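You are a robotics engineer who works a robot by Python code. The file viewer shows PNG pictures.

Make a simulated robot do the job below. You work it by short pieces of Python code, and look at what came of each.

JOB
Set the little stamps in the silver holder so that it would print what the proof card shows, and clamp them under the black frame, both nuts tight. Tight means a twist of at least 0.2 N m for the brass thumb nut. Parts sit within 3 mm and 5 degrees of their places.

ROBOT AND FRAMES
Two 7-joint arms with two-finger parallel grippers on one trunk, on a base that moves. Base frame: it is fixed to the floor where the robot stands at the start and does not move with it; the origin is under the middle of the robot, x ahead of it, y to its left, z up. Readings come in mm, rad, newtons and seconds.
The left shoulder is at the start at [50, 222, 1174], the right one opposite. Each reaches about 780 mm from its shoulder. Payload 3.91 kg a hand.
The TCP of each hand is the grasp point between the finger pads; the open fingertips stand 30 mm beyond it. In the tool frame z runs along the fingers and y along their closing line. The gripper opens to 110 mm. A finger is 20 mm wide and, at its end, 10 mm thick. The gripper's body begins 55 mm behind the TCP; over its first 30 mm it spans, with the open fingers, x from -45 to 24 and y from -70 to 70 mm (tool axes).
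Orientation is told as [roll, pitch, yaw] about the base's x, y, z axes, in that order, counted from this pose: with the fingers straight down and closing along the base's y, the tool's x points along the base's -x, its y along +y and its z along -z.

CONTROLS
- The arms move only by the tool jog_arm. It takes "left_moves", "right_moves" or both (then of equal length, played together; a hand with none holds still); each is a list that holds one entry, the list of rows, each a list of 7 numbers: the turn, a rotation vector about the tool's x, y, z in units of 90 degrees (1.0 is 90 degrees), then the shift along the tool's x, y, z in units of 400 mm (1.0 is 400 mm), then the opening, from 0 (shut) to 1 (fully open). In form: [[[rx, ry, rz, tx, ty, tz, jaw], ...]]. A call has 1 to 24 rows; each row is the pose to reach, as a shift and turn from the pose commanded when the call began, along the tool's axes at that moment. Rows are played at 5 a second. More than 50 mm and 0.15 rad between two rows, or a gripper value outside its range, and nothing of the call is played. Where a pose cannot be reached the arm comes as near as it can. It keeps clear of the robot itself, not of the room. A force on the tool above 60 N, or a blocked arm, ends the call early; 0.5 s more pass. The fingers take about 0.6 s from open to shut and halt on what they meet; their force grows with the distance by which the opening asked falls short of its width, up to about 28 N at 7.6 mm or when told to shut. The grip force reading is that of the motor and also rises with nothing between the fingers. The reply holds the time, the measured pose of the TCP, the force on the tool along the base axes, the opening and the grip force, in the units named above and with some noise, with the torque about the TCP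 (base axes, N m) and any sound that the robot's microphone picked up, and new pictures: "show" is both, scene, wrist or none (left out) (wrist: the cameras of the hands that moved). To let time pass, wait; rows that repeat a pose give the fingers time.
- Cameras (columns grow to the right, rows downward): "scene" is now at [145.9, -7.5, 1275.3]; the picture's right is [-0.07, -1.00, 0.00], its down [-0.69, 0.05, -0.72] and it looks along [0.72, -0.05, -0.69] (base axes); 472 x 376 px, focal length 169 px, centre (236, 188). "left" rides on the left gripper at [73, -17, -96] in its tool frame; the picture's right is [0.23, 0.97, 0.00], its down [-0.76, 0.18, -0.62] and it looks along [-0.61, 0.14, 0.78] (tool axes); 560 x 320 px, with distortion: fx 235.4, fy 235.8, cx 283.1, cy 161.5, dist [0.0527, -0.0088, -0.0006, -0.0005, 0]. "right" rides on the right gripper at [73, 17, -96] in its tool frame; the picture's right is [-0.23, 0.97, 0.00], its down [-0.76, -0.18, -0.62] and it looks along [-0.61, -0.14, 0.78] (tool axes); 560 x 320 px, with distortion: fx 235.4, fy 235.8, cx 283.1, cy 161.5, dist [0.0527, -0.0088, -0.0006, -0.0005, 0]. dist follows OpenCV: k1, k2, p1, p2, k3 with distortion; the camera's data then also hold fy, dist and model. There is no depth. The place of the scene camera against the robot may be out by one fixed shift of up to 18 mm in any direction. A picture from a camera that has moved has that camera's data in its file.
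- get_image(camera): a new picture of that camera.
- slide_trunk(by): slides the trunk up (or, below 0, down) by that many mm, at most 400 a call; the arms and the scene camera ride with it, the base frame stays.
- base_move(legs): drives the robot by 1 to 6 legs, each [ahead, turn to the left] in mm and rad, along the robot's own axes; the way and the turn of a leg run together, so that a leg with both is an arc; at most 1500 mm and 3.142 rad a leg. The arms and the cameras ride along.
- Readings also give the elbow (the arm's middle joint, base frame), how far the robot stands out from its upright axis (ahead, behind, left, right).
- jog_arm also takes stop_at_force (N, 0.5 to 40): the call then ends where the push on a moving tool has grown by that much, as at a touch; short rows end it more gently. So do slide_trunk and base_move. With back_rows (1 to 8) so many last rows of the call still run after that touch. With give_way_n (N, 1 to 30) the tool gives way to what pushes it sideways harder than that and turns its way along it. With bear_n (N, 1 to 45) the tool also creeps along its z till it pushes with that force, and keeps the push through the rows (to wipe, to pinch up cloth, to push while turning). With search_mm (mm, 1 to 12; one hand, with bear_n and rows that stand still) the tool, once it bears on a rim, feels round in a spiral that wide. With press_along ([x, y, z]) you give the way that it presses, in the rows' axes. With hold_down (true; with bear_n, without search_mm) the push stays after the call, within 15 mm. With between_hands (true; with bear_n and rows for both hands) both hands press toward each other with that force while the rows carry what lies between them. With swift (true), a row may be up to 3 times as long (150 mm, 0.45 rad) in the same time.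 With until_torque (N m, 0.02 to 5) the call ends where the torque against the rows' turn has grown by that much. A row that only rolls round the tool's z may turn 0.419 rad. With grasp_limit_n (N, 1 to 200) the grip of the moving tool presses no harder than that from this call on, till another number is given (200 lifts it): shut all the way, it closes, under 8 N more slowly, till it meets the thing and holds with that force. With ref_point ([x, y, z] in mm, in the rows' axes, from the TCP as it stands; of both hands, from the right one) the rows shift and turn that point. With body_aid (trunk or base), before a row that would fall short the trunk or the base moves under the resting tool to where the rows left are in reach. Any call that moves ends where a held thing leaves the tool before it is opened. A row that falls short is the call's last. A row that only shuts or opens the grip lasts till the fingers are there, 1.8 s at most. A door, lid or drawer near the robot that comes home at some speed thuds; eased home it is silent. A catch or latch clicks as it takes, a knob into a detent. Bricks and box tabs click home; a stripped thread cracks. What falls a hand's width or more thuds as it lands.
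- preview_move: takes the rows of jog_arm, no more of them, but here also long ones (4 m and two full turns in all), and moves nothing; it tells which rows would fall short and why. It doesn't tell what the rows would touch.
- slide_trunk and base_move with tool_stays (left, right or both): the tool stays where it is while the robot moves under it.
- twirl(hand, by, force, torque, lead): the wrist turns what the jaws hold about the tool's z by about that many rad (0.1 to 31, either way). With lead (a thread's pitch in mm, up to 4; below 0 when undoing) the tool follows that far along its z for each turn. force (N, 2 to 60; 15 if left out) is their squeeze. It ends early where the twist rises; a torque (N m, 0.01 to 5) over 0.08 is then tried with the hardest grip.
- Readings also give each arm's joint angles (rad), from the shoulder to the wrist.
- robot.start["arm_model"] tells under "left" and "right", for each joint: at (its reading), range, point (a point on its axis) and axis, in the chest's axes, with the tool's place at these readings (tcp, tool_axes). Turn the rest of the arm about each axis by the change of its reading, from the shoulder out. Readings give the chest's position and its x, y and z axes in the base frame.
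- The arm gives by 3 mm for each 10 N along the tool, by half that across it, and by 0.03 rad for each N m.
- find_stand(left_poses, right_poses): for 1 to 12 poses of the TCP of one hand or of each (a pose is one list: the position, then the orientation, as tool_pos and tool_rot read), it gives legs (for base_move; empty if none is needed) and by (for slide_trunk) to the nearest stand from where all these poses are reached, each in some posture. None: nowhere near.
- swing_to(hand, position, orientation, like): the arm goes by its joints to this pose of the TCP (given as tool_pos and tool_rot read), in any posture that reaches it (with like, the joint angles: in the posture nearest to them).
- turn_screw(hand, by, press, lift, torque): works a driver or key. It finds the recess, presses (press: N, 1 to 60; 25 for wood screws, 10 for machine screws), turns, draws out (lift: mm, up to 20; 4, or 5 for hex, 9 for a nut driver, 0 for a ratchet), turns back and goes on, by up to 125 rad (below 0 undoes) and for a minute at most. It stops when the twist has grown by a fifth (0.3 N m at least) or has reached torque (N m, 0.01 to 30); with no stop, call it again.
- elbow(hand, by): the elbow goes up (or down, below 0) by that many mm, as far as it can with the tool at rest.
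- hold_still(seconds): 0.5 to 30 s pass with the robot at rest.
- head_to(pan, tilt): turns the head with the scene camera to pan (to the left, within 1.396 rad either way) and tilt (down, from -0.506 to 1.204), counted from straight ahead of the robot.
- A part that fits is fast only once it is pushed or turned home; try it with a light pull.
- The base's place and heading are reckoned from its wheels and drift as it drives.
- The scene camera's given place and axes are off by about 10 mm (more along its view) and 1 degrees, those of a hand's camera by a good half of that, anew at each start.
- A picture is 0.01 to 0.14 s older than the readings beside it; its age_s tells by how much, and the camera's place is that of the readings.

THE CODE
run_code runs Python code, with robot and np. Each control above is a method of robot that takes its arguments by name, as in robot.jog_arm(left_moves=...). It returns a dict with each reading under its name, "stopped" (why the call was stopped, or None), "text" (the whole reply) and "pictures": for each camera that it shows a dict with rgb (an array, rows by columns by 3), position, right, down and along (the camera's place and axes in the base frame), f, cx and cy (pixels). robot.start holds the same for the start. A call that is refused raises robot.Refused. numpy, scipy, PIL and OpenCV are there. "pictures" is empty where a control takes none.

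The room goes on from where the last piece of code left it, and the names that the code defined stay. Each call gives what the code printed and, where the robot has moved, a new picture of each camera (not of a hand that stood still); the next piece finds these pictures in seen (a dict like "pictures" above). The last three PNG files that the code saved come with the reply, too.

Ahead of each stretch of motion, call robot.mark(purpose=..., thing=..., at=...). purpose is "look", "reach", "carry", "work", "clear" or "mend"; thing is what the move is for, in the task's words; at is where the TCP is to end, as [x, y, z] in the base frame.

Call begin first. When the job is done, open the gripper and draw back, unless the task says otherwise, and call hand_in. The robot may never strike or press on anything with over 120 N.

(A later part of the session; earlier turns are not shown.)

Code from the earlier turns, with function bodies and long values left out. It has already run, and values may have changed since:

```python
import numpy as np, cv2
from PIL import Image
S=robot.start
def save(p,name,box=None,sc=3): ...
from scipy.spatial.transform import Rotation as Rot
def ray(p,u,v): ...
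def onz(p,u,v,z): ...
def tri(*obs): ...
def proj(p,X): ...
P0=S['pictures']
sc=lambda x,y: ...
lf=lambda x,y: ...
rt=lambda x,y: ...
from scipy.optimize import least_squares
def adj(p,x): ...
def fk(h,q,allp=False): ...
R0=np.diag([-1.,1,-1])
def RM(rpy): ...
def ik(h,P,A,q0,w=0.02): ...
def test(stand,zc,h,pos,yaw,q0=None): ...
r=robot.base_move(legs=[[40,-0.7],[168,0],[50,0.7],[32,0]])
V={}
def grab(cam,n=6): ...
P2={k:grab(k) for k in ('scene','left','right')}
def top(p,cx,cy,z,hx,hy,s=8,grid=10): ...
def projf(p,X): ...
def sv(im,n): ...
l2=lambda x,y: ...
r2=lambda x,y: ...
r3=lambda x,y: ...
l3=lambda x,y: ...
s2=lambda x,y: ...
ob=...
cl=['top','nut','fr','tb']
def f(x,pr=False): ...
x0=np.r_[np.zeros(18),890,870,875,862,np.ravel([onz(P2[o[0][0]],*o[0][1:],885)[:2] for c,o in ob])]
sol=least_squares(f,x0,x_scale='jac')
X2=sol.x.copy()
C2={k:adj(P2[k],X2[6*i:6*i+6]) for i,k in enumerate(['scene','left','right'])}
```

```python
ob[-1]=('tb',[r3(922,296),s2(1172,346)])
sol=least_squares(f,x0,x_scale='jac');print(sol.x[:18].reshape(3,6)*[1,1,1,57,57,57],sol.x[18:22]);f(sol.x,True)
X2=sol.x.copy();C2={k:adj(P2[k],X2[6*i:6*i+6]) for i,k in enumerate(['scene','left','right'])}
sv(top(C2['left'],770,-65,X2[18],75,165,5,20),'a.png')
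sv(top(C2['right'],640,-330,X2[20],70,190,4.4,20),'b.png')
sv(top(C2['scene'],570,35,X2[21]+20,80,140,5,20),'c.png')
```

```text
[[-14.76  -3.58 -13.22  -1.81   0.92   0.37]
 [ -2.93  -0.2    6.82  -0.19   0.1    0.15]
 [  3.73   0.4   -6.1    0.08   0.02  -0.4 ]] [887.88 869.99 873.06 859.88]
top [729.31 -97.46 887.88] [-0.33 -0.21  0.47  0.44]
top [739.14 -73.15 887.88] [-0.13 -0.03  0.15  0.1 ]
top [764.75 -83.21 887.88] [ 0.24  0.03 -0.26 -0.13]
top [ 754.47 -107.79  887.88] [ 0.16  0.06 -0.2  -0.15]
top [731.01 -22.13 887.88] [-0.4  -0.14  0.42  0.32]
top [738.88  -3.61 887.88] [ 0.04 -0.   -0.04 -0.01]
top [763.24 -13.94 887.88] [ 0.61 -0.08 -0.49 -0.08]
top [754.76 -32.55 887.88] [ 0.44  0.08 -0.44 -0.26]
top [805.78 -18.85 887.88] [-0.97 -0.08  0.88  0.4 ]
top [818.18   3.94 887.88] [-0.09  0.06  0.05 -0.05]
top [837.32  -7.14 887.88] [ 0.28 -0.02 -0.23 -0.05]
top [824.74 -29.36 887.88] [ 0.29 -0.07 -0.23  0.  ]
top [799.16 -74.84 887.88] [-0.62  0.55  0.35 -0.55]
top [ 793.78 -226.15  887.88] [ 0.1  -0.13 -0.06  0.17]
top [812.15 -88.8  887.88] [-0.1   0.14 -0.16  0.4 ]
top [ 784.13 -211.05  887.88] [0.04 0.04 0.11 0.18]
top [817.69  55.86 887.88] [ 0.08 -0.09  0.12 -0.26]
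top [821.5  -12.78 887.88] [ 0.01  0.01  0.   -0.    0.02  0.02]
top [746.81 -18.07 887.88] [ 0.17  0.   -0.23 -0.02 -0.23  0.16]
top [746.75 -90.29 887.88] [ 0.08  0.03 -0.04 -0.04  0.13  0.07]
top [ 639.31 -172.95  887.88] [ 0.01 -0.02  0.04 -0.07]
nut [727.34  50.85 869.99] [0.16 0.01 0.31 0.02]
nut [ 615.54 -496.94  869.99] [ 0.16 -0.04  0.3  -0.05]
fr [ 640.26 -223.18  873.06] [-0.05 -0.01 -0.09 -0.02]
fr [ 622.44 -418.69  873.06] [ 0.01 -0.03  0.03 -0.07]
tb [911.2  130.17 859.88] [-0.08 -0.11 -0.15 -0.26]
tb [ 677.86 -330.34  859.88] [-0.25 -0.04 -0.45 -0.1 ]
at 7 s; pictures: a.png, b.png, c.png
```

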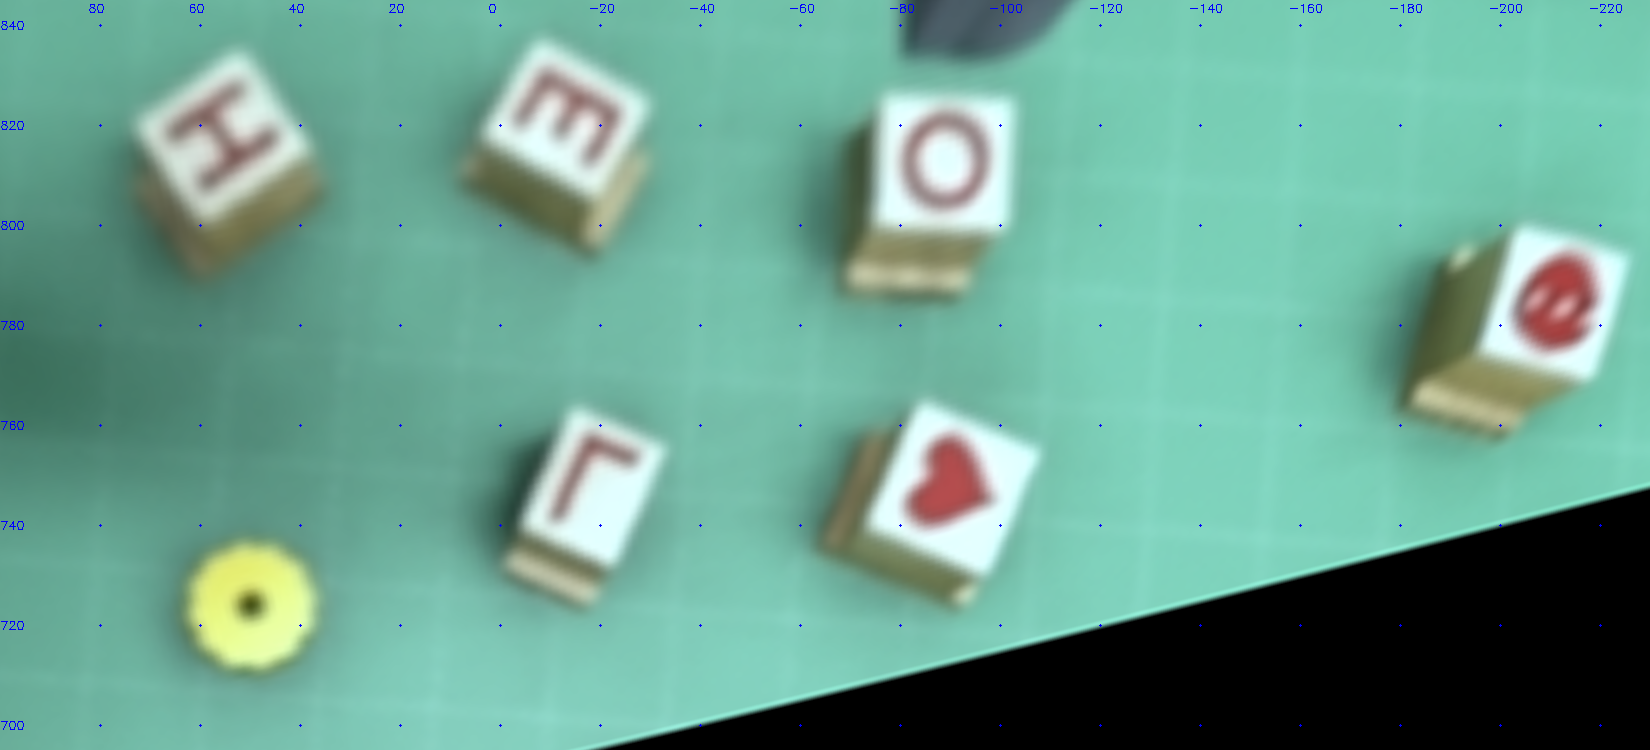

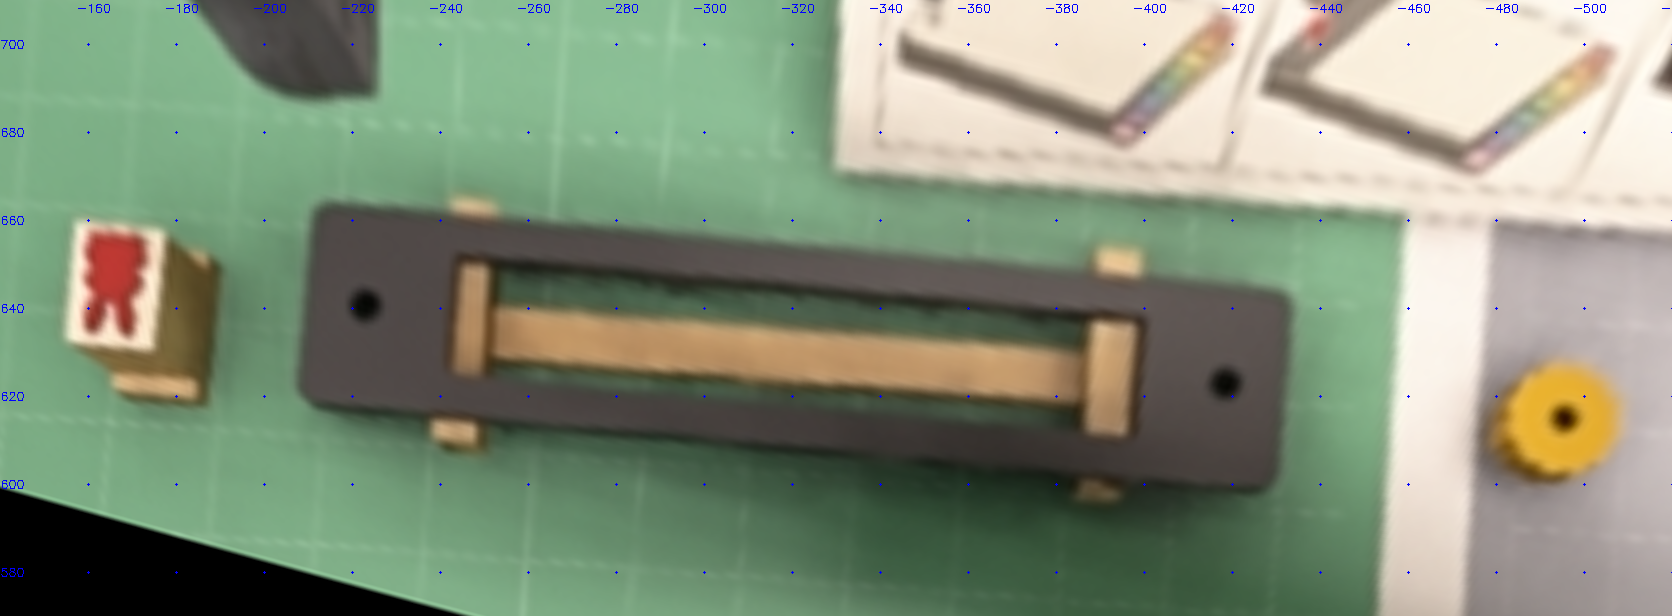

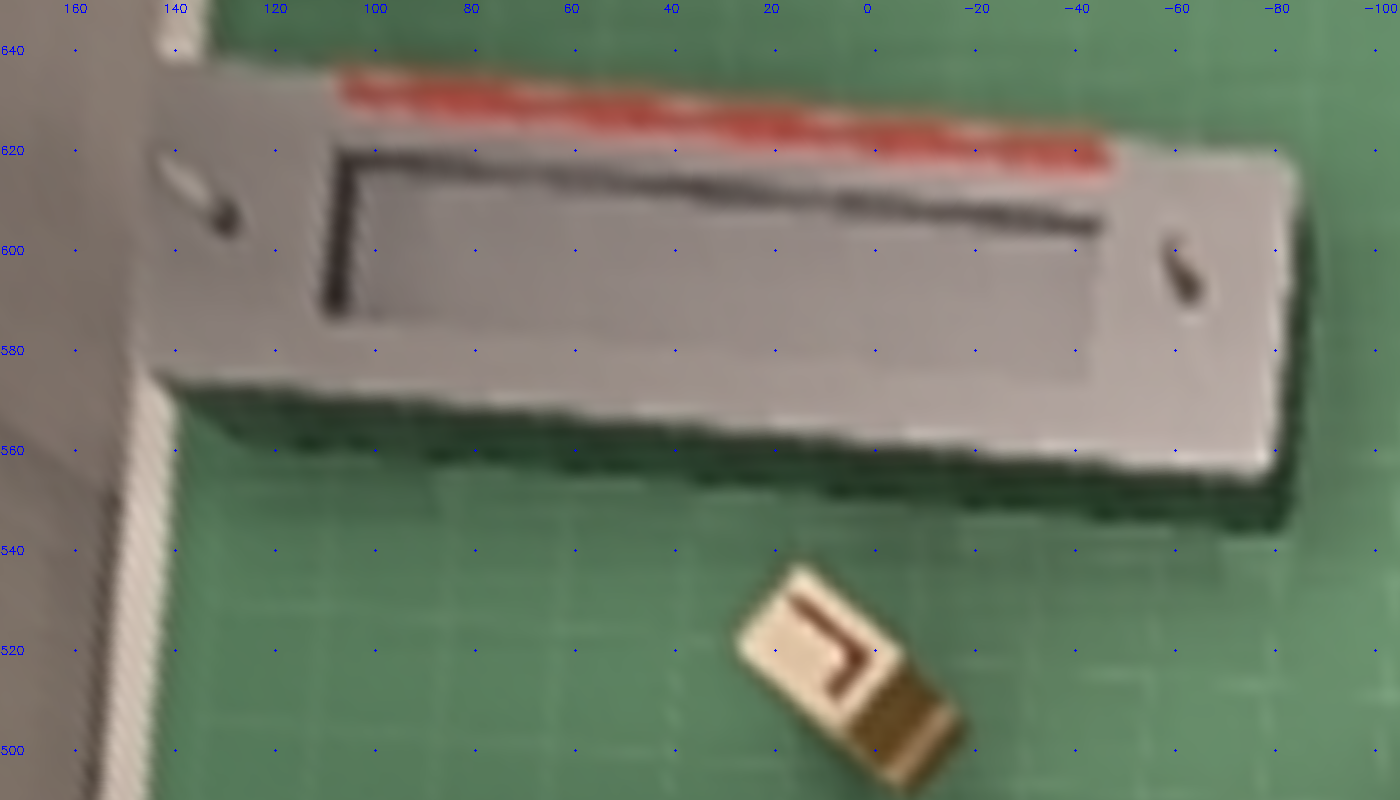

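```python
from scipy.interpolate import PchipInterpolator
ST={'r':r}
JAW={'left':110.,'right':110.}
def pose(h):
    r=ST['r'];return np.array(r[h+'_tool_pos'],float),RM(r[h+'_tool_rot'])
YAW={'left':np.degrees(r['left_tool_rot'][2]),'right':np.degrees(r['right_tool_rot'][2])}
def upd(r):
    ST['r']=r
    for h in YAW:
        y=np.degrees(r[h+'_tool_rot'][2]);YAW[h]=y+360*round((YAW[h]-y)/360)
def brief(h):
    r=ST['r']
    print('t',r['t'],h,np.array(r[h+'_tool_pos']),'rpy',np.degrees(r[h+'_tool_rot']),'F',r[h+'_contact_force'],'T',r[h+'_torque'],'gap',r[h+'_finger_gap'],r[h+'_grip_force'],'q',r[h+'_joint angles'],'stop',r['stopped'],{k:v for k,v in r.items() if k not in S})
def plan(h,wps,v=32,w=0.135,nmin=2,blend=12):
    # wps: list of (pos,yaw_deg,jaw_mm); smooth rows from the measured pose
    p0,A0=pose(h);rp=np.array(ST['r'][h+'_tool_rot'][:2],float)
    K=np.array([np.r_[p0,YAW[h],JAW[h],rp]]+[np.r_[p,y,j,0,0] for p,y,j in wps],float)
    d=np.diff(K,axis=0)
    c=np.maximum.reduce([np.linalg.norm(d[:,:3],axis=1)/v,np.abs(np.radians(d[:,3]))/w,np.full(len(d),0.05)])
    s=np.r_[0,np.cumsum(c)];T=s[-1]
    ramp=min(2.0,T);n=max(nmin,int(np.ceil(T+ramp)))
    t=np.arange(1,n+1)/n*(T+ramp)
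    u=np.where(t<ramp,t*t/2/ramp,np.where(t>T,T-(T+ramp-t)**2/2/ramp,t-ramp/2))
    Q=np.stack([np.interp(u,s,K[:,i]) for i in range(7)],1)
    return Q
def torows(Q,p0,A0):
    rows=[];prev=np.zeros(3)
    for q in Q:
        A=RM([q[5],q[6],np.radians(q[3])]);rv=Rot.from_matrix(A0.T@A).as_rotvec()
        a=np.linalg.norm(rv)
        if a>1e-6:
            alt=rv*(a-2*np.pi)/a
            if np.linalg.norm(alt-prev)<np.linalg.norm(rv-prev): rv=alt
        prev=rv
        rows.append([float(x) for x in np.r_[rv/(np.pi/2),A0.T@(q[:3]-p0)/400,np.clip(q[4]/110,0,1)]])
    return rows
def move(h,wps,v=32,w=0.135,nmin=2,hold=0,preview=False,**kw):
    Q=plan(h,wps,v,w,nmin)
    if hold: Q=np.vstack([Q]+[Q[-1:]]*hold)
    p0,A0=pose(h)
    if preview:
        idx=np.unique(np.linspace(0,len(Q)-1,min(24,len(Q))).round().astype(int))
        print(len(Q),robot.preview_move(**{h+'_moves':[torows(Q[idx],p0,A0)]})['text']);return
    k=int(np.ceil(len(Q)/24))
    for C in np.array_split(Q,k):
        r=robot.jog_arm(**{h+'_moves':[torows(C,p0,A0)]},**kw)
        YAW[h]=C[-1][3];JAW[h]=C[-1][4];upd(r)
        if r['stopped']: break
        p0=C[-1][:3];A0=RM([C[-1][5],C[-1][6],np.radians(C[-1][3])])
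    brief(h);return r
VIEWS=[]
def view(h,n=5):
    p=grab(h,n);p['tp'],p['tA']=pose(h);p['gap']=ST['r'][h+'_finger_gap'];p['h']=h;p['obs']={};p.pop('raw')
    VIEWS.append(p);return p
for h in ('left','right'):
    p=P2[h];p['tp'],p['tA']=pose(h);p['gap']=110;p['h']=h;p['obs']={};VIEWS.append(p)
    print(p['tA'].T@(p['position']-p['tp']),[p['tA'].T@p[k]*100 for k in ('right','down','along')])
move('left',[([783,-210,965],73,52)],preview=True)
robot.mark(purpose='reach',thing='egg stamp',at=[784,-211,903])
move('left',[([783,-210,965],73,52)])
p=view('left');save(p,'a.png')
print(p['tA'].T@(p['position']-p['tp']),[p['tA'].T@p[k]*100 for k in ('right','down','along')])
```

```text
[ 73.24 -16.04 -97.04] [array([22.68, 97.39,  0.15]), array([-76.07,  17.81, -62.42]), array([-60.81,  14.04,  78.13])]
[ 72.1   16.04 -94.6 ] [array([-22.66,  97.4 ,  -0.02]), array([-76.12, -17.73, -62.39]), array([-60.77, -14.12,  78.15])]
13 every row is in reach
t 10.5 left [ 782.9 -212.4  967.9] rpy [ 0.06 -0.11 73.17] F [0.2, -0.9, 0.1] T [0.01, 0.0, -0.01] gap 53.4 0.0 q [1.62, -0.23, -1.812, 0.623, -1.339, 1.464, -1.018] stop None {"left joints allow a turn about the tool's z of": [1.92, -4.014]}
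[ 71.   -16.01 -95.66] [array([22.58, 97.42,  0.03]), array([-76.31,  17.71, -62.16]), array([-60.55,  14.02,  78.34])]
at 10 s; pictures: scene, left, a.png
```

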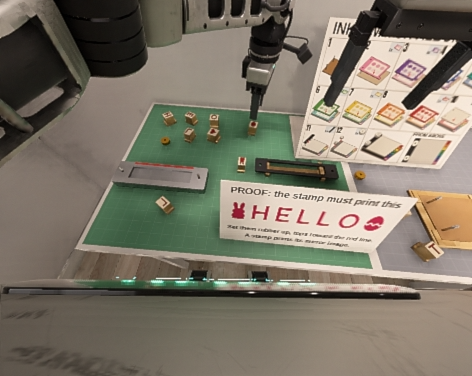

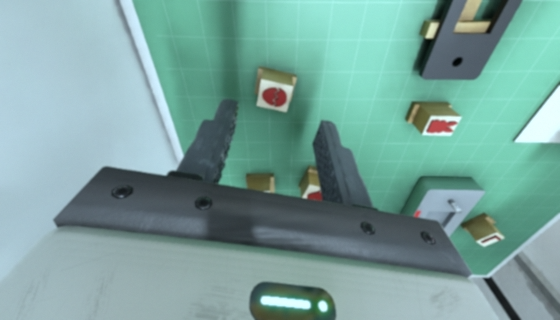

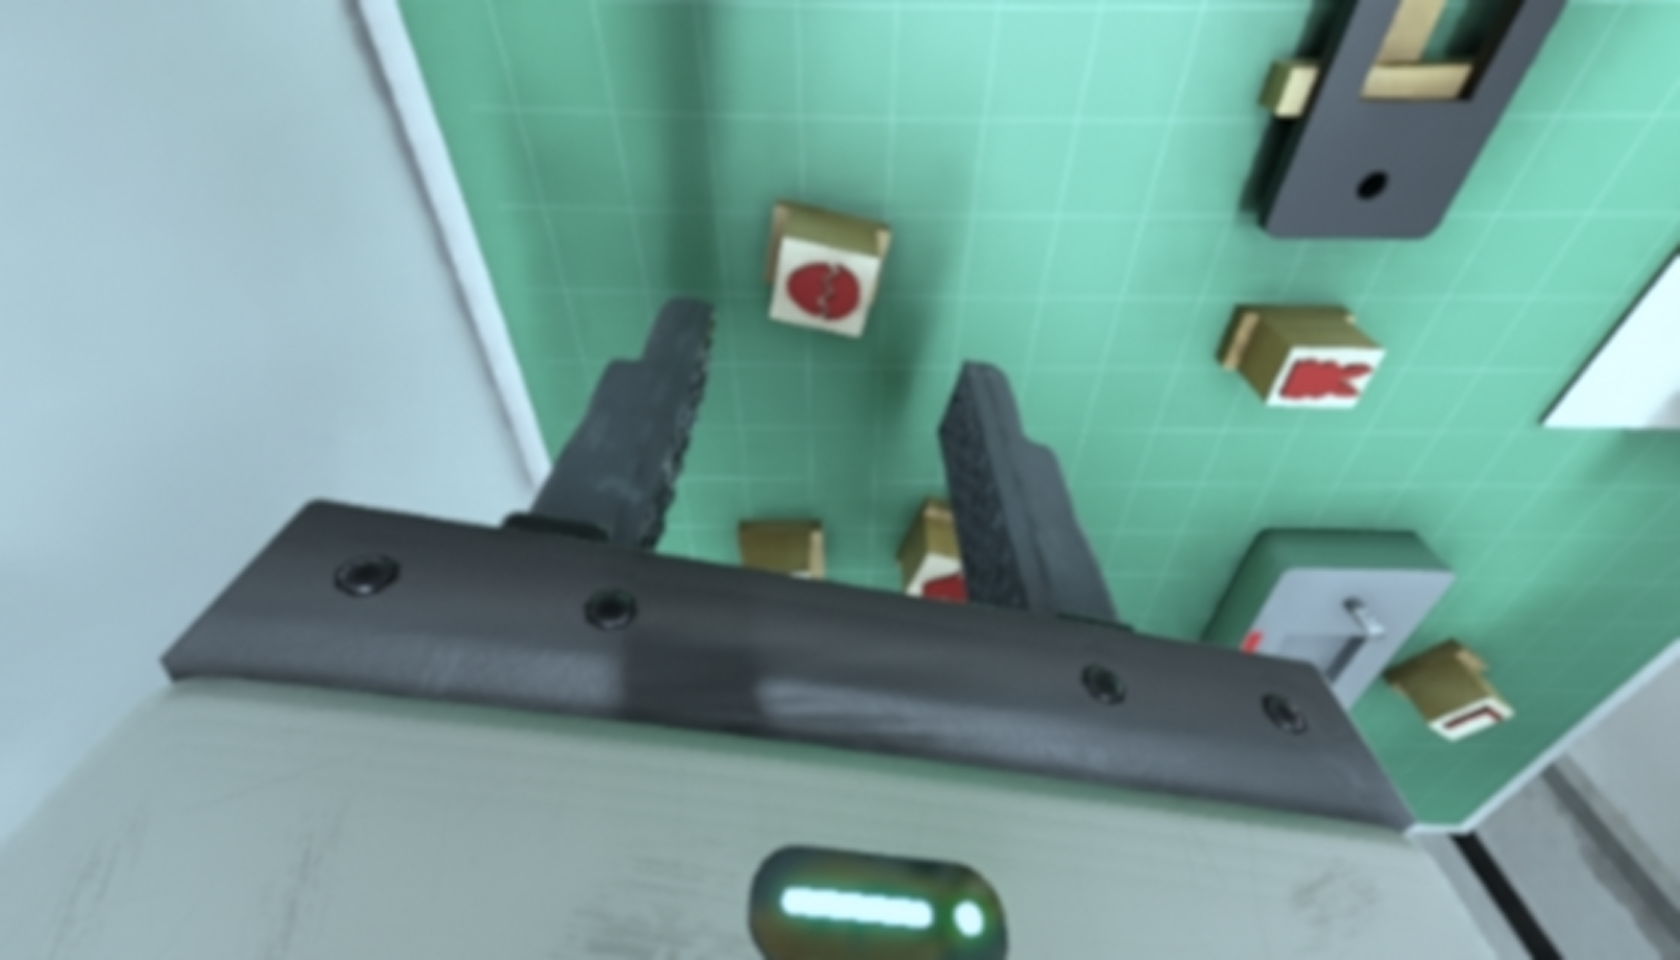

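```python
def enh(p):
    g=p['rgb'].astype(np.float32)[...,[0,2]].mean(2)
    e=cv2.GaussianBlur(g,(0,0),0.7)-cv2.GaussianBlur(g,(0,0),2.0)
    q=dict(p);q['rgb']=np.repeat(np.clip(128+e*35,0,255).astype(np.uint8)[...,None],3,2);return q
sv(top(enh(VIEWS[2]),750,-200,860,150,150,3.4,20),'a.png')
sv(top(enh(C2['left']),750,-200,860,150,150,3.4,20),'b.png')
sv(top(enh(C2['right']),750,-200,860,150,150,3.4,20),'c.png')
```

```text
at 10 s; pictures: a.png, b.png, c.png
```

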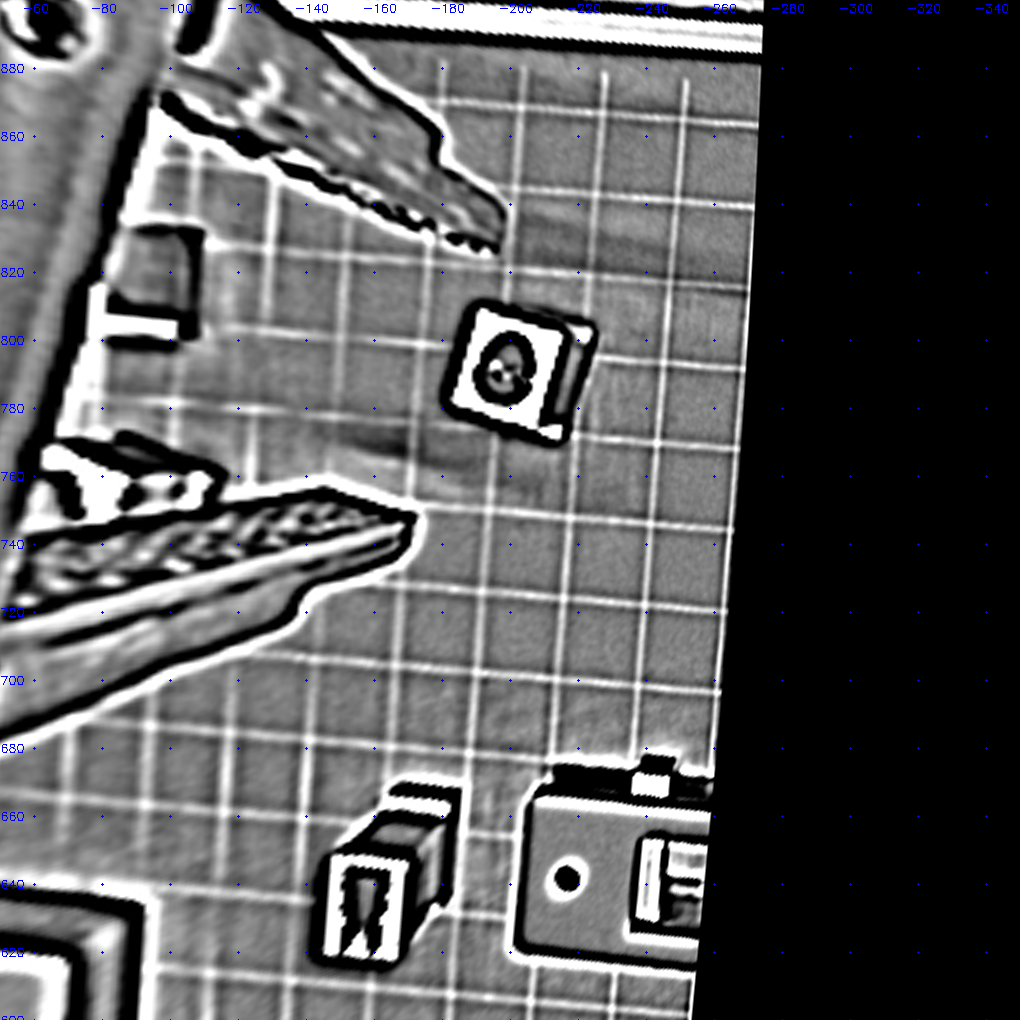

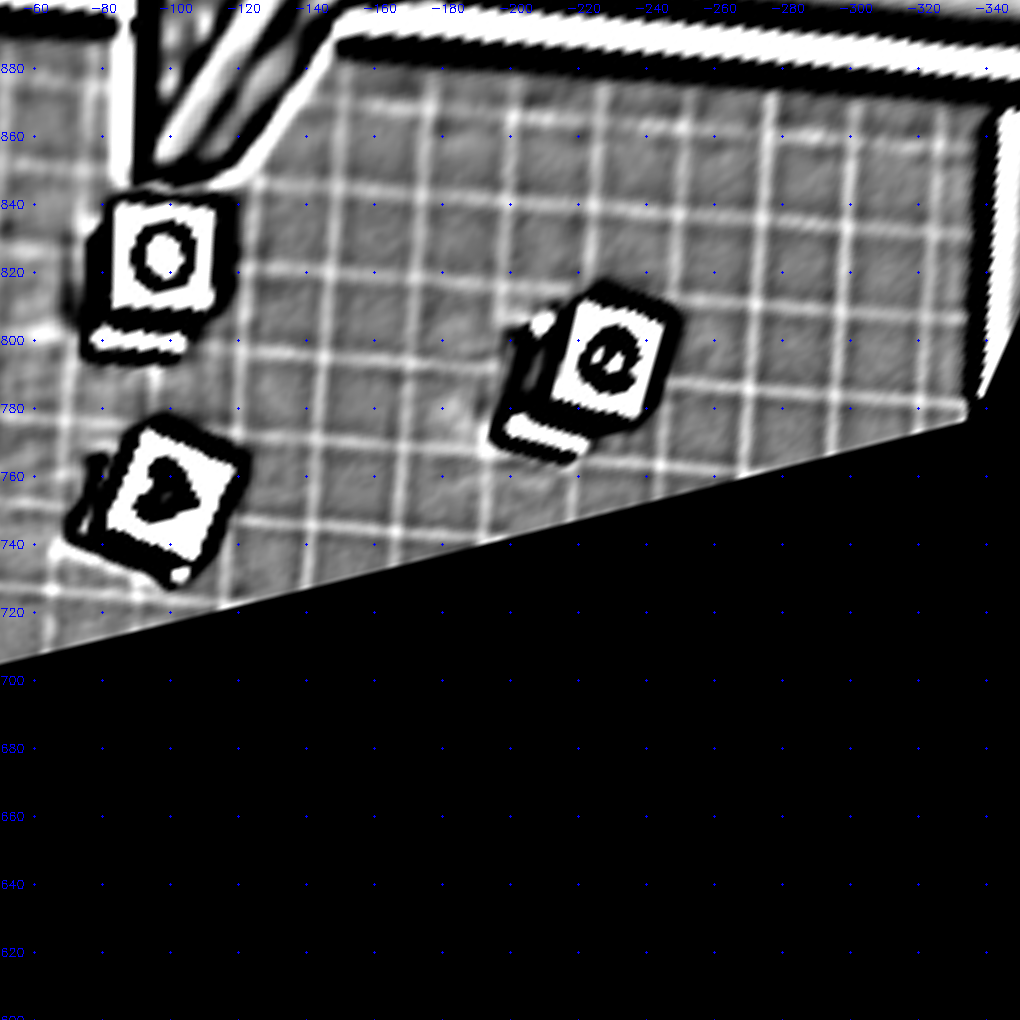

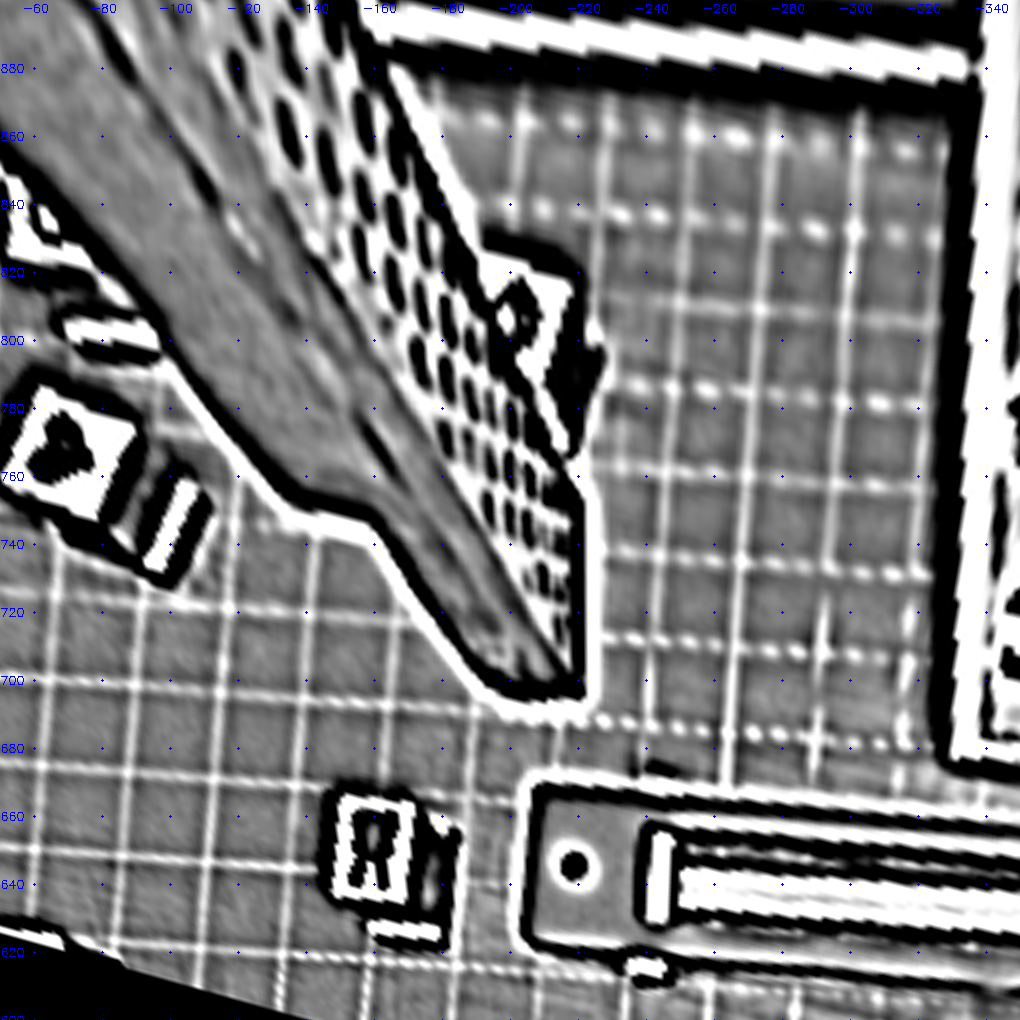

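```python
from scipy.ndimage import map_coordinates as mc
def Tm(R,t): T=np.eye(4);T[:3,:3]=R;T[:3,3]=t;return T
def Tx(x): return Tm(Rot.from_rotvec(x[3:6]).as_matrix(),x[:3])
def xT(T): return np.r_[T[:3,3],Rot.from_matrix(T[:3,:3]).as_rotvec()]
inv=np.linalg.inv
def camT(p):
    R=np.stack([p['right'],p['down'],p['along']],1);u,_,vt=np.linalg.svd(R);return Tm(u@vt,p['position'])
def withT(p,T):
    q=dict(p);q['position']=T[:3,3];q['right'],q['down'],q['along']=T[:3,0],T[:3,1],T[:3,2];return q
def ap(T,X): return np.asarray(X,float)@T[:3,:3].T+T[:3,3]
BM=Tx(np.array([865.7,-202,860,0,0,np.radians(-4.5)]))
gx=np.arange(-18,1)*25.;gy=np.arange(-10,13)*25.
GP=[];GD=[]
for x in gx:
    for y in gy[:-1]:
        for o in (5,8,11,14,17,20): GP.append([x,y+o,0]);GD.append([0,1,0])
for y in gy:
    for x in gx[:-1]:
        for o in (5,8,11,14,17,20): GP.append([x+o,y,0]);GD.append([1,0,0])
GP=np.array(GP,float);GD=np.array(GD,float)
def samp(im,uv): return mc(im,[uv[...,1],uv[...,0]],order=1,mode='constant')
def gridfit(p,T,search=0,pr=True):
    rgb=p['rgb'].astype(np.float32);g=rgb[...,0]*.5+rgb[...,1]*.25+rgb[...,2]*.25
    e=cv2.GaussianBlur(g,(0,0),0.8)-cv2.GaussianBlur(g,(0,0),2.0)
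    b=cv2.GaussianBlur(rgb,(0,0),1)
    m=((b[...,1]-b[...,0])>0.22*b[...,1])&((b[...,1]-b[...,2])>0.05*b[...,1])&(b[...,1]>60)&(b[...,2]>b[...,0])
    m=cv2.erode(m.astype(np.uint8),np.ones((9,9),np.uint8),borderValue=0).astype(np.float32)
    em=np.clip(e,-1.5,1.5)*m
    front=ap(inv(T),GP)[:,2]>40
    P=GP[front];D=GD[front]
    if search:
        best=(-1e9,)
        q=withT(p,T);uv=projf(q,P);k=(uv[:,0]>-10)&(uv[:,0]<570)&(uv[:,1]>-10)&(uv[:,1]<300);Ps=P[k][::2]
        for dx in np.arange(-search,search+.1,1.5):
            for dy in np.arange(-search,search+.1,1.5):
                for dz in np.arange(-search*1.5,search*1.5+.1,2):
                    s=samp(em,projf(q,Ps-[dx,dy,dz])).sum()
                    if s>best[0]: best=(s,dx,dy,dz)
        T=T.copy();T[:3,3]+=best[1:]
    for W in (3.5,2.5,2,2):
        q=withT(p,T);uv=projf(q,P);t=projf(q,P+D)-uv;t/=np.linalg.norm(t,axis=1)[:,None];n=np.stack([-t[:,1],t[:,0]],1)
        k=samp(m,uv)>0.99
        o=np.arange(-W,W+.01,0.25)
        pr_=sum(mc(e,np.moveaxis((uv[k,None]+a*t[k,None]+o[None,:,None]*n[k,None])[...,::-1],-1,0),order=3) for a in(-1,0,1))/3
        i=pr_.argmax(1);ok=(i>0)&(i<len(o)-1)&(pr_.max(1)>0.35);i=np.clip(i,1,len(o)-2);ar=np.arange(len(i))
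        a,b_,c=pr_[ar,i-1],pr_[ar,i],pr_[ar,i+1];off=o[i]+0.25*0.5*(a-c)/(a-2*b_+c-1e-9)
        Pk=P[k][ok];nk=n[k][ok];tg=(uv[k]+off[:,None]*n[k])[ok]
        s=least_squares(lambda x:((projf(withT(p,T@Tx(x)),Pk)-tg)*nk).sum(1),np.zeros(6),loss='cauchy',f_scale=0.25,x_scale=[1,1,1,.005,.005,.005])
        T=T@Tx(s.x)
    cov=inv(s.jac.T@s.jac)*0.25**2*3
    if pr: print('grid n',ok.sum(),'/',k.sum(),'med',np.median(np.abs(s.fun)).round(3),'sd',np.sqrt(np.diag(cov))*[1,1,1,57,57,57])
    p['M']=T;p['cov']=cov;return T
gridfit(VIEWS[0],inv(BM)@camT(C2['left']),3)
gridfit(VIEWS[1],inv(BM)@camT(C2['right']),3)
E0=inv(camT(P2['left']))@camT(C2['left'])
gridfit(VIEWS[2],inv(BM)@camT(VIEWS[2])@E0,7.5)
for p in VIEWS:
    print(xT(inv(camT(p))@BM@p['M'])*[1,1,1,57,57,57],(BM@p['M'])[:3,3]-p['position'])
MV=lambda p:withT(p,p['M'])
a=MV(VIEWS[0]);b=MV(VIEWS[1]);c=MV(VIEWS[2])
print('egg',tri((a,*l2(154,249)[1:]),(c,*l3(823,289)[1:])))
print('bunny',tri((b,*r2(477,340)[1:]),(c,*l3(1325,378)[1:])))
print('hole',tri((b,*r2(153,402)[1:]),(c,*l3(1372,185)[1:])))
for cc,o in ob[:12:2]: print(tri((a,*o[0][1:]),(b,*o[1][1:])))
```

```text
grid n 910 / 946 med 0.142 sd [0.52 0.99 0.4  0.13 0.06 0.04]
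grid n 907 / 946 med 0.162 sd [0.28 0.35 0.23 0.05 0.04 0.02]
grid n 974 / 1067 med 0.148 sd [0.15 0.14 0.12 0.04 0.03 0.02]
[ -0.85  -1.07 -10.16  -0.4    0.07  -0.08] [-6.81 -2.39  7.28]
[ 4.47 -4.95  6.77 -0.5  -0.4   0.5 ] [ 1.41  4.26 -8.38]
[  6.56   1.98 -10.48  -0.48   0.14  -0.06] [-6.88 -4.54  9.43]
egg (array([-81.9 , -14.94,  29.73]), [np.float64(0.16862151567702827), np.float64(0.16862151567705022)])
bunny (array([-228.24,   11.55,   29.7 ]), [np.float64(0.11543496547562516), np.float64(0.11543496547562591)])
hole (array([-224.16,  -38.38,   17.32]), [np.float64(0.08305979646840593), np.float64(0.08305979646839552)])
(array([-144.69,   93.44,   28.16]), [np.float64(0.0622737104817886), np.float64(0.062273710481760745)])
(array([-110.87,  110.07,   30.17]), [np.float64(0.22507127939604646), np.float64(0.22507127939596022)])
(array([-148.49,  168.66,   27.7 ]), [np.float64(0.3302225104024166), np.float64(0.33022251040246015)])
(array([-117.51,  178.27,   30.22]), [np.float64(0.04472813750487641), np.float64(0.04472813750486369)])
(array([-73.47, 178.49,  26.46]), [np.float64(0.3881272388670791), np.float64(0.38812723886708733)])
(array([-44.14, 191.11,  29.89]), [np.float64(0.010967207228475669), np.float64(0.010967207228487185)])
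at 10 s; pictures: none, as the robot has not moved
```

```python
def nomT(h):
    s=1 if h=='left' else -1
    return camT(dict(right=np.array([s*.2275,.9738,0]),down=np.array([-.7618,s*.178,-.623]),along=np.array([-.6066,s*.1417,.7823]),position=np.array([72.5,-s*16.6,-95.8])))
def crop(p,box,sc,pts=None,gamma=1,lines=None):
    im=p['rgb'][box[1]:box[3],box[0]:box[2]]
    im=cv2.resize(np.ascontiguousarray(im),None,fx=sc,fy=sc,interpolation=cv2.INTER_CUBIC)
    im=(255*(im/255.)**gamma).astype(np.uint8)
    cv=lambda u,v:(int(round(((u-box[0]+.5)*sc-.5)*16)),int(round(((v-box[1]+.5)*sc-.5)*16)))
    if pts is not None:
        for u,v in pts: cv2.circle(im,cv(u,v),40,(255,0,255),-1,cv2.LINE_AA,4)
    for L in (lines or []):
        for a,b in zip(L[:-1],L[1:]): cv2.line(im,cv(*a),cv(*b),(255,0,255),1,cv2.LINE_AA,4)
    return im
def tips(g): return np.array([[x,s*(g/2+t),30] for x in(-10,10) for s in(-1,1) for t in (0,10)])
for i,n in enumerate('abc'):
    p=VIEWS[i];q=withT(p,nomT(p['h']))
    sv(crop(p,(130,75,450,215),5,projf(q,tips(p['gap'])),0.7),n+'.png')
```

```text
at 10 s; pictures: a.png, b.png, c.png
```

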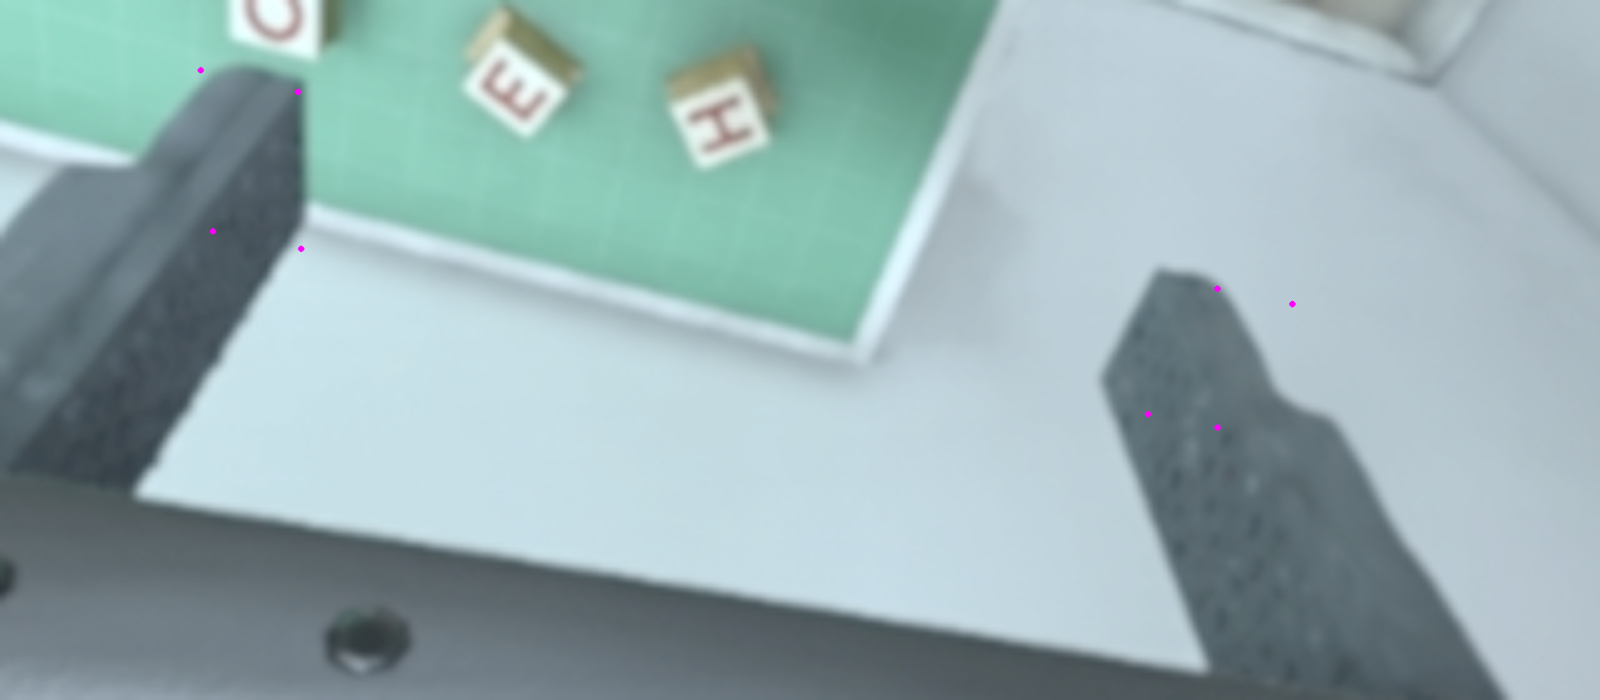

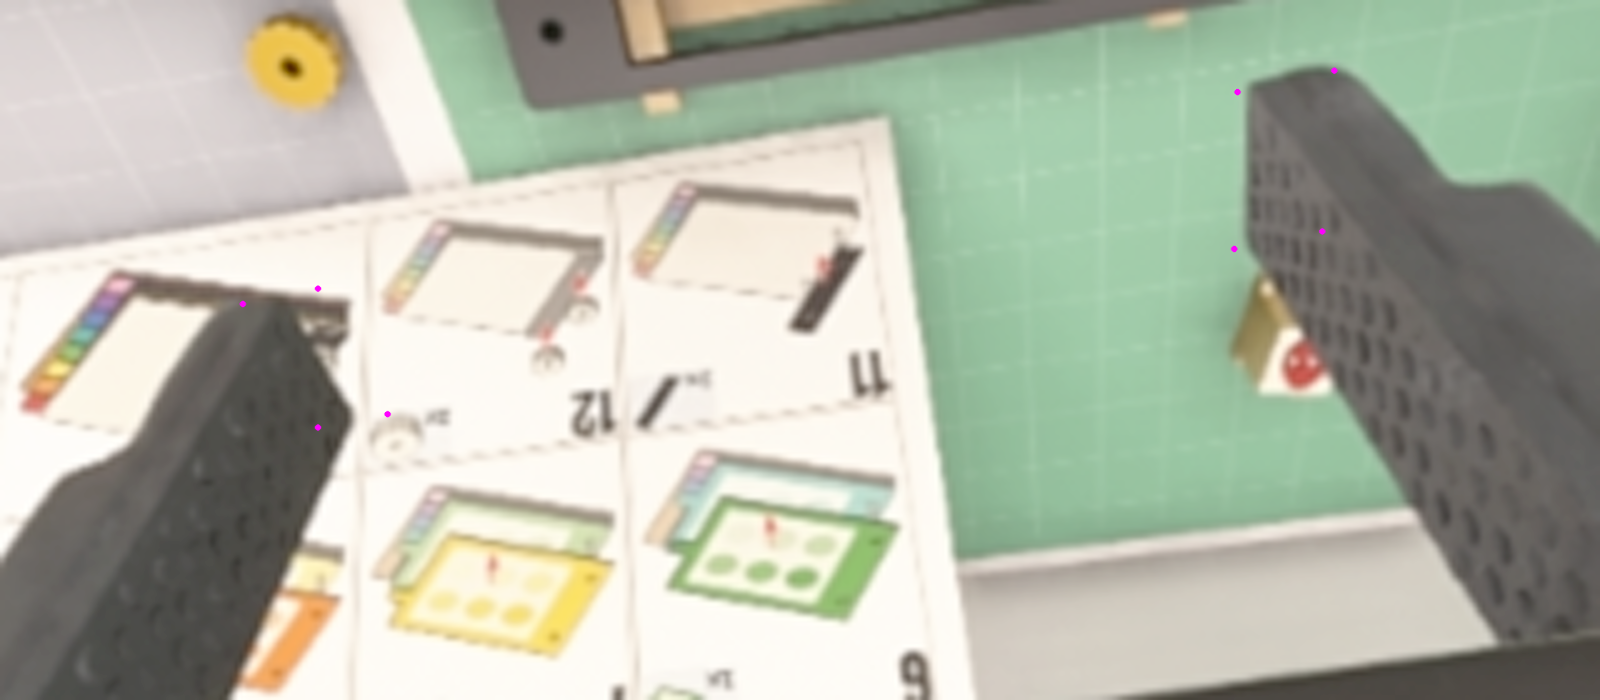

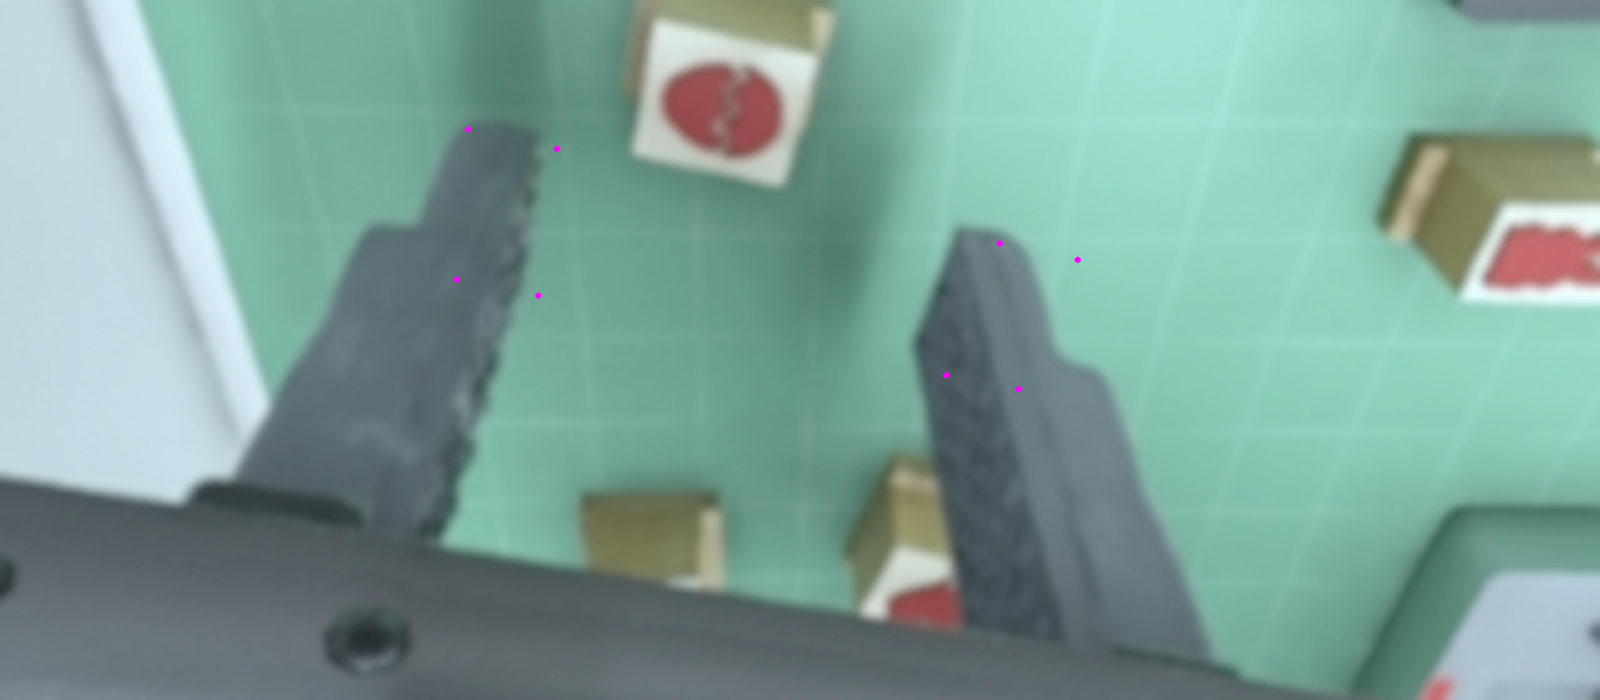

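```python
c5=lambda x,y:((x+.5)/5-.5+130,(y+.5)/5-.5+75)
c3=lambda x,y:((x+.5)/3-.5,(y+.5)/3-.5)
FT={'left':[(1,-55,c5(304,80)),(-1,-55,c5(305,222)),(1,55,c5(1158,266)),(-1,55,c5(1100,380)),(1,-26.7,c5(543,131)),(1,26.7,c5(959,225)),(-1,26.7,c5(914,343))],
'right':[(1,-55,c5(281,293)),(-1,-55,c5(355,418)),(1,55,c5(1247,84)),(-1,55,c5(1245,243))]}
SCR={'left':[c3(366,575),c3(610,609),c3(1103,684),c3(1284,713)],'right':[c3(210,862),c3(447,827),c3(1108,741),c3(1453,705)]}
BM0=BM.copy();HE={}
def calib(pr=True):
    global BM
    def un(x):
        return BM0@Tx(x[:6]),{'left':nomT('left')@Tx(x[6:12]),'right':nomT('right')@Tx(x[12:18])},{'left':nomT('left')@Tx(x[24:30]),'right':nomT('right')@Tx(x[30:36])}
    def f(x,pr=False):
        B,H,N=un(x);r=[];hw,dg,xs,a,b,zs=x[18:24]
        for i,h in enumerate(('left','right')):
            q=withT(VIEWS[i],H[h])
            e=projf(q,[[s*hw,y+np.sign(y)*dg,30] for s,y,_ in FT[h]])-[u for _,_,u in FT[h]]
            e2=projf(q,[[xs,y,zs] for y in(-a,-b,b,a)])-SCR[h]
            r+=list(e.ravel()/0.5)+list(e2.ravel()/1.0)
            if pr>1: print(h,e.ravel(),e2.ravel())
        for i,p in enumerate(VIEWS):
            if 'M' not in p: continue
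            T=B@p['M']@inv(H[p['h']]);sd=np.sqrt(np.diag(p['cov']));sp=sd[:3].max();sr=sd[3:].max()
            T1=Tm(p['tA'],p['tp']);T2=camT(p)@inv(N[p['h']])
            es=[]
            for TT,s1,s2 in ((T1,.7,.002),(T2,.5,.0015)):
                e=np.r_[TT[:3,3]-T[:3,3],Rot.from_matrix(TT[:3,:3]@T[:3,:3].T).as_rotvec()];es.append(e*[1,1,1,57,57,57])
                r+=list(e[:3]/np.hypot(s1,sp))+list(e[3:]/np.hypot(s2,sr))
            if pr: print(i,p['h'][0],'tool',es[0],'cam',es[1])
        return np.r_[r,x[3:5]/.001,x[6:18]/np.array(([6]*3+[.01]*3)*2),(hw-10)/.5,dg/.5,x[24:36]/np.array(([.4]*3+[.002]*3)*2)]
    x0=np.r_[np.zeros(18),10,0,24,50,25,-60,np.zeros(12)]
    s=least_squares(f,x0,x_scale='jac',loss='soft_l1',f_scale=2);BM,H,N=un(s.x);HE.update(H);NE.update(N)
    if pr: f(s.x,pr);print('BM',xT(BM)*[1,1,1,57.3,57.3,57.3],'\nL',s.x[6:12]*[1,1,1,57,57,57],'R',s.x[12:18]*[1,1,1,57,57,57],s.x[18:24],'cost',s.cost)
NE={}
calib(2)
```

```text
left [ 0.11 -0.14  0.34 -0.26  0.36  0.16  0.09  0.12  0.25  0.45 -0.23 -0.24 -0.38  0.05] [-0.22 -0.07 -0.31  0.08 -0.34 -0.   -0.38  0.03]
right [-0.22  0.15 -0.1   0.23  0.25 -0.38 -0.11 -0.23] [-0.22  0.16 -0.1   0.18 -0.11  0.03 -0.17 -0.36]
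0 l tool [ 0.84  4.57  0.32  0.13  0.07 -0.01] cam [-0.02  5.06  1.76  0.05 -0.04  0.  ]
1 r tool [-2.07 -0.77  0.82 -0.05  0.07  0.03] cam [-1.12 -0.88 -0.18 -0.   -0.02  0.05]
2 l tool [ 0.9  -0.78 -0.26  0.05  0.02  0.02] cam [ 0.76  0.38 -0.45 -0.04  0.   -0.03]
BM [ 868.44 -201.9   862.08    0.01   -0.     -4.29] 
L [  2.72   3.51 -11.28  -0.45   0.23  -0.17] R [ 2.34 -2.18  6.79 -0.51 -0.25  0.25] [  9.65   0.2   22.61  45.62  25.   -62.34] cost 30.024094554290155
at 10 s; pictures: none, as the robot has not moved
```

```python
def Rz(a): return Rot.from_euler('z',a,degrees=True).as_matrix()
def rect(x,z):
    return np.array([[a*x[3]/2,b*x[4]/2,0] for a,b in((1,1),(-1,1),(-1,-1),(1,-1),(1,1))])@Rz(x[2]).T+[x[0],x[1],z]
def edgefind(im,uv,n,W,sign=-1):
    o=np.arange(-W-.5,W+.51,0.125);t=np.stack([-n[:,1],n[:,0]],1)
    pr=sum(mc(im,np.moveaxis((uv[:,None]+a*t[:,None]+o[None,:,None]*n[:,None])[...,::-1],-1,0),order=3,mode='nearest') for a in(-.7,0,.7))/3
    g=sign*(pr[:,8:]-pr[:,:-8]);oo=o[4:-4];i=g.argmax(1);gm=g.max(1)
    wt=np.clip(g-0.7*gm[:,None],0,None)*(np.abs(oo[None]-oo[i][:,None])<1.5)
    return uv+((wt*oo).sum(1)/(wt.sum(1)+1e-9))[:,None]*n,gm*((i>0)&(i<len(oo)-1))
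def fitrect(q,x,z,edges=(0,1,2,3),fix=(),Ws=(4,2,1.5),im=None,sign=-1,thr=8,ts=np.linspace(.15,.85,12)):
    # x: cx,cy,theta,depth(along theta),width
    if im is None: im=q['rgb'].astype(np.float32).min(2)
    x=np.array(x,float);xi=x.copy()
    def pts(x):
        c=rect(x,z);return np.vstack([c[i]+ts[:,None]*(c[i+1]-c[i]) for i in edges]),np.vstack([np.tile(c[i+1]-c[i],(len(ts),1)) for i in edges])
    for W in Ws:
        P,D=pts(x);uv=projf(q,P);t=projf(q,P+D*.01)-uv;t/=np.linalg.norm(t,axis=1)[:,None];n=np.stack([-t[:,1],t[:,0]],1)
        n*=np.sign(((uv-projf(q,[x[0],x[1],z]))*n).sum(1))[:,None]
        tg,g=edgefind(im,uv,n,W,sign);ok=g>thr
        wv=np.array([100 if i in fix else .01 for i in range(5)])
        s=least_squares(lambda x:np.r_[((projf(q,pts(x)[0])-tg)*n).sum(1)[ok],(x-xi)*wv],x,loss='soft_l1',f_scale=.3);x=s.x
    print('rect',x,'n',ok.sum(),'med',np.median(np.abs(s.fun[:-5])).round(2));return x
def toolM(p): return p['M']@inv(HE[p['h']])
def yawof(T): return np.degrees(Rot.from_matrix(T[:3,:3]@R0).as_euler('xyz'))
ZT=29.5
STM={}
for n,(u,v),th,w in [('egg',(154,249),-17,22),('O',(805,536),-3,26),('E',(1142,652),61,22),('H',(1429,700),-55,24),('L2',(1145,304),157,19),('heart',(780,209),68,26)]:
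    c=onz(MV(VIEWS[0]),*l2(u,v)[1:],ZT);print(n,end=' ');STM[n]=fitrect(MV(VIEWS[0]),[c[0],c[1],th+4.3,26,w],ZT,Ws=(1.5,1.2))
c=onz(MV(VIEWS[1]),*r2(477,340)[1:],ZT);STM['bunny']=fitrect(MV(VIEWS[1]),[c[0],c[1],179,26,20],ZT,Ws=(1.5,1.2))
p=VIEWS[2]
STM['egg']=fitrect(MV(p),STM['egg'],ZT,Ws=(2,1.5));STM['bunny']=fitrect(MV(p),STM['bunny'],ZT,Ws=(1.5,1.2))
T=toolM(p);print(T[:3,3],yawof(T))
def stamplines(q,x,z):
    fl=np.array(x,float);fl[3]=32
    return [projf(q,rect(x,z)),projf(q,rect(fl,z-ZT)),projf(q,rect(fl,z-ZT+6))]
sv(crop(p,(240,55,480,150),7,lines=stamplines(MV(p),STM['egg'],ZT)+stamplines(MV(p),STM['bunny'],ZT)),'a.png')
```

```text
egg rect [-81.97 -14.87 -11.75  27.35  23.71] n 48 med 0.1
O rect [-63.13 108.36   2.01  27.31  26.89] n 48 med 0.05
E rect [-59.96 184.15  64.73  26.69  23.55] n 48 med 0.02
H rect [-68.72 252.55 -50.91  27.05  25.02] n 48 med 0.04
L2 rect [-133.08  173.25  160.41   26.97   20.66] n 48 med 0.04
heart rect [-127.99  101.85   71.17   26.56   27.99] n 48 med 0.05
rect [-227.75   11.45  178.6    26.63   19.31] n 48 med 0.07
rect [-81.89 -14.8  -12.31  26.5   23.29] n 48 med 0.08
rect [-227.75   11.42  178.69   26.73   19.73] n 48 med 0.11
[-85.46 -16.12 106.09] [ 0.02 -0.05 77.43]
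at 10 s; pictures: a.png
```

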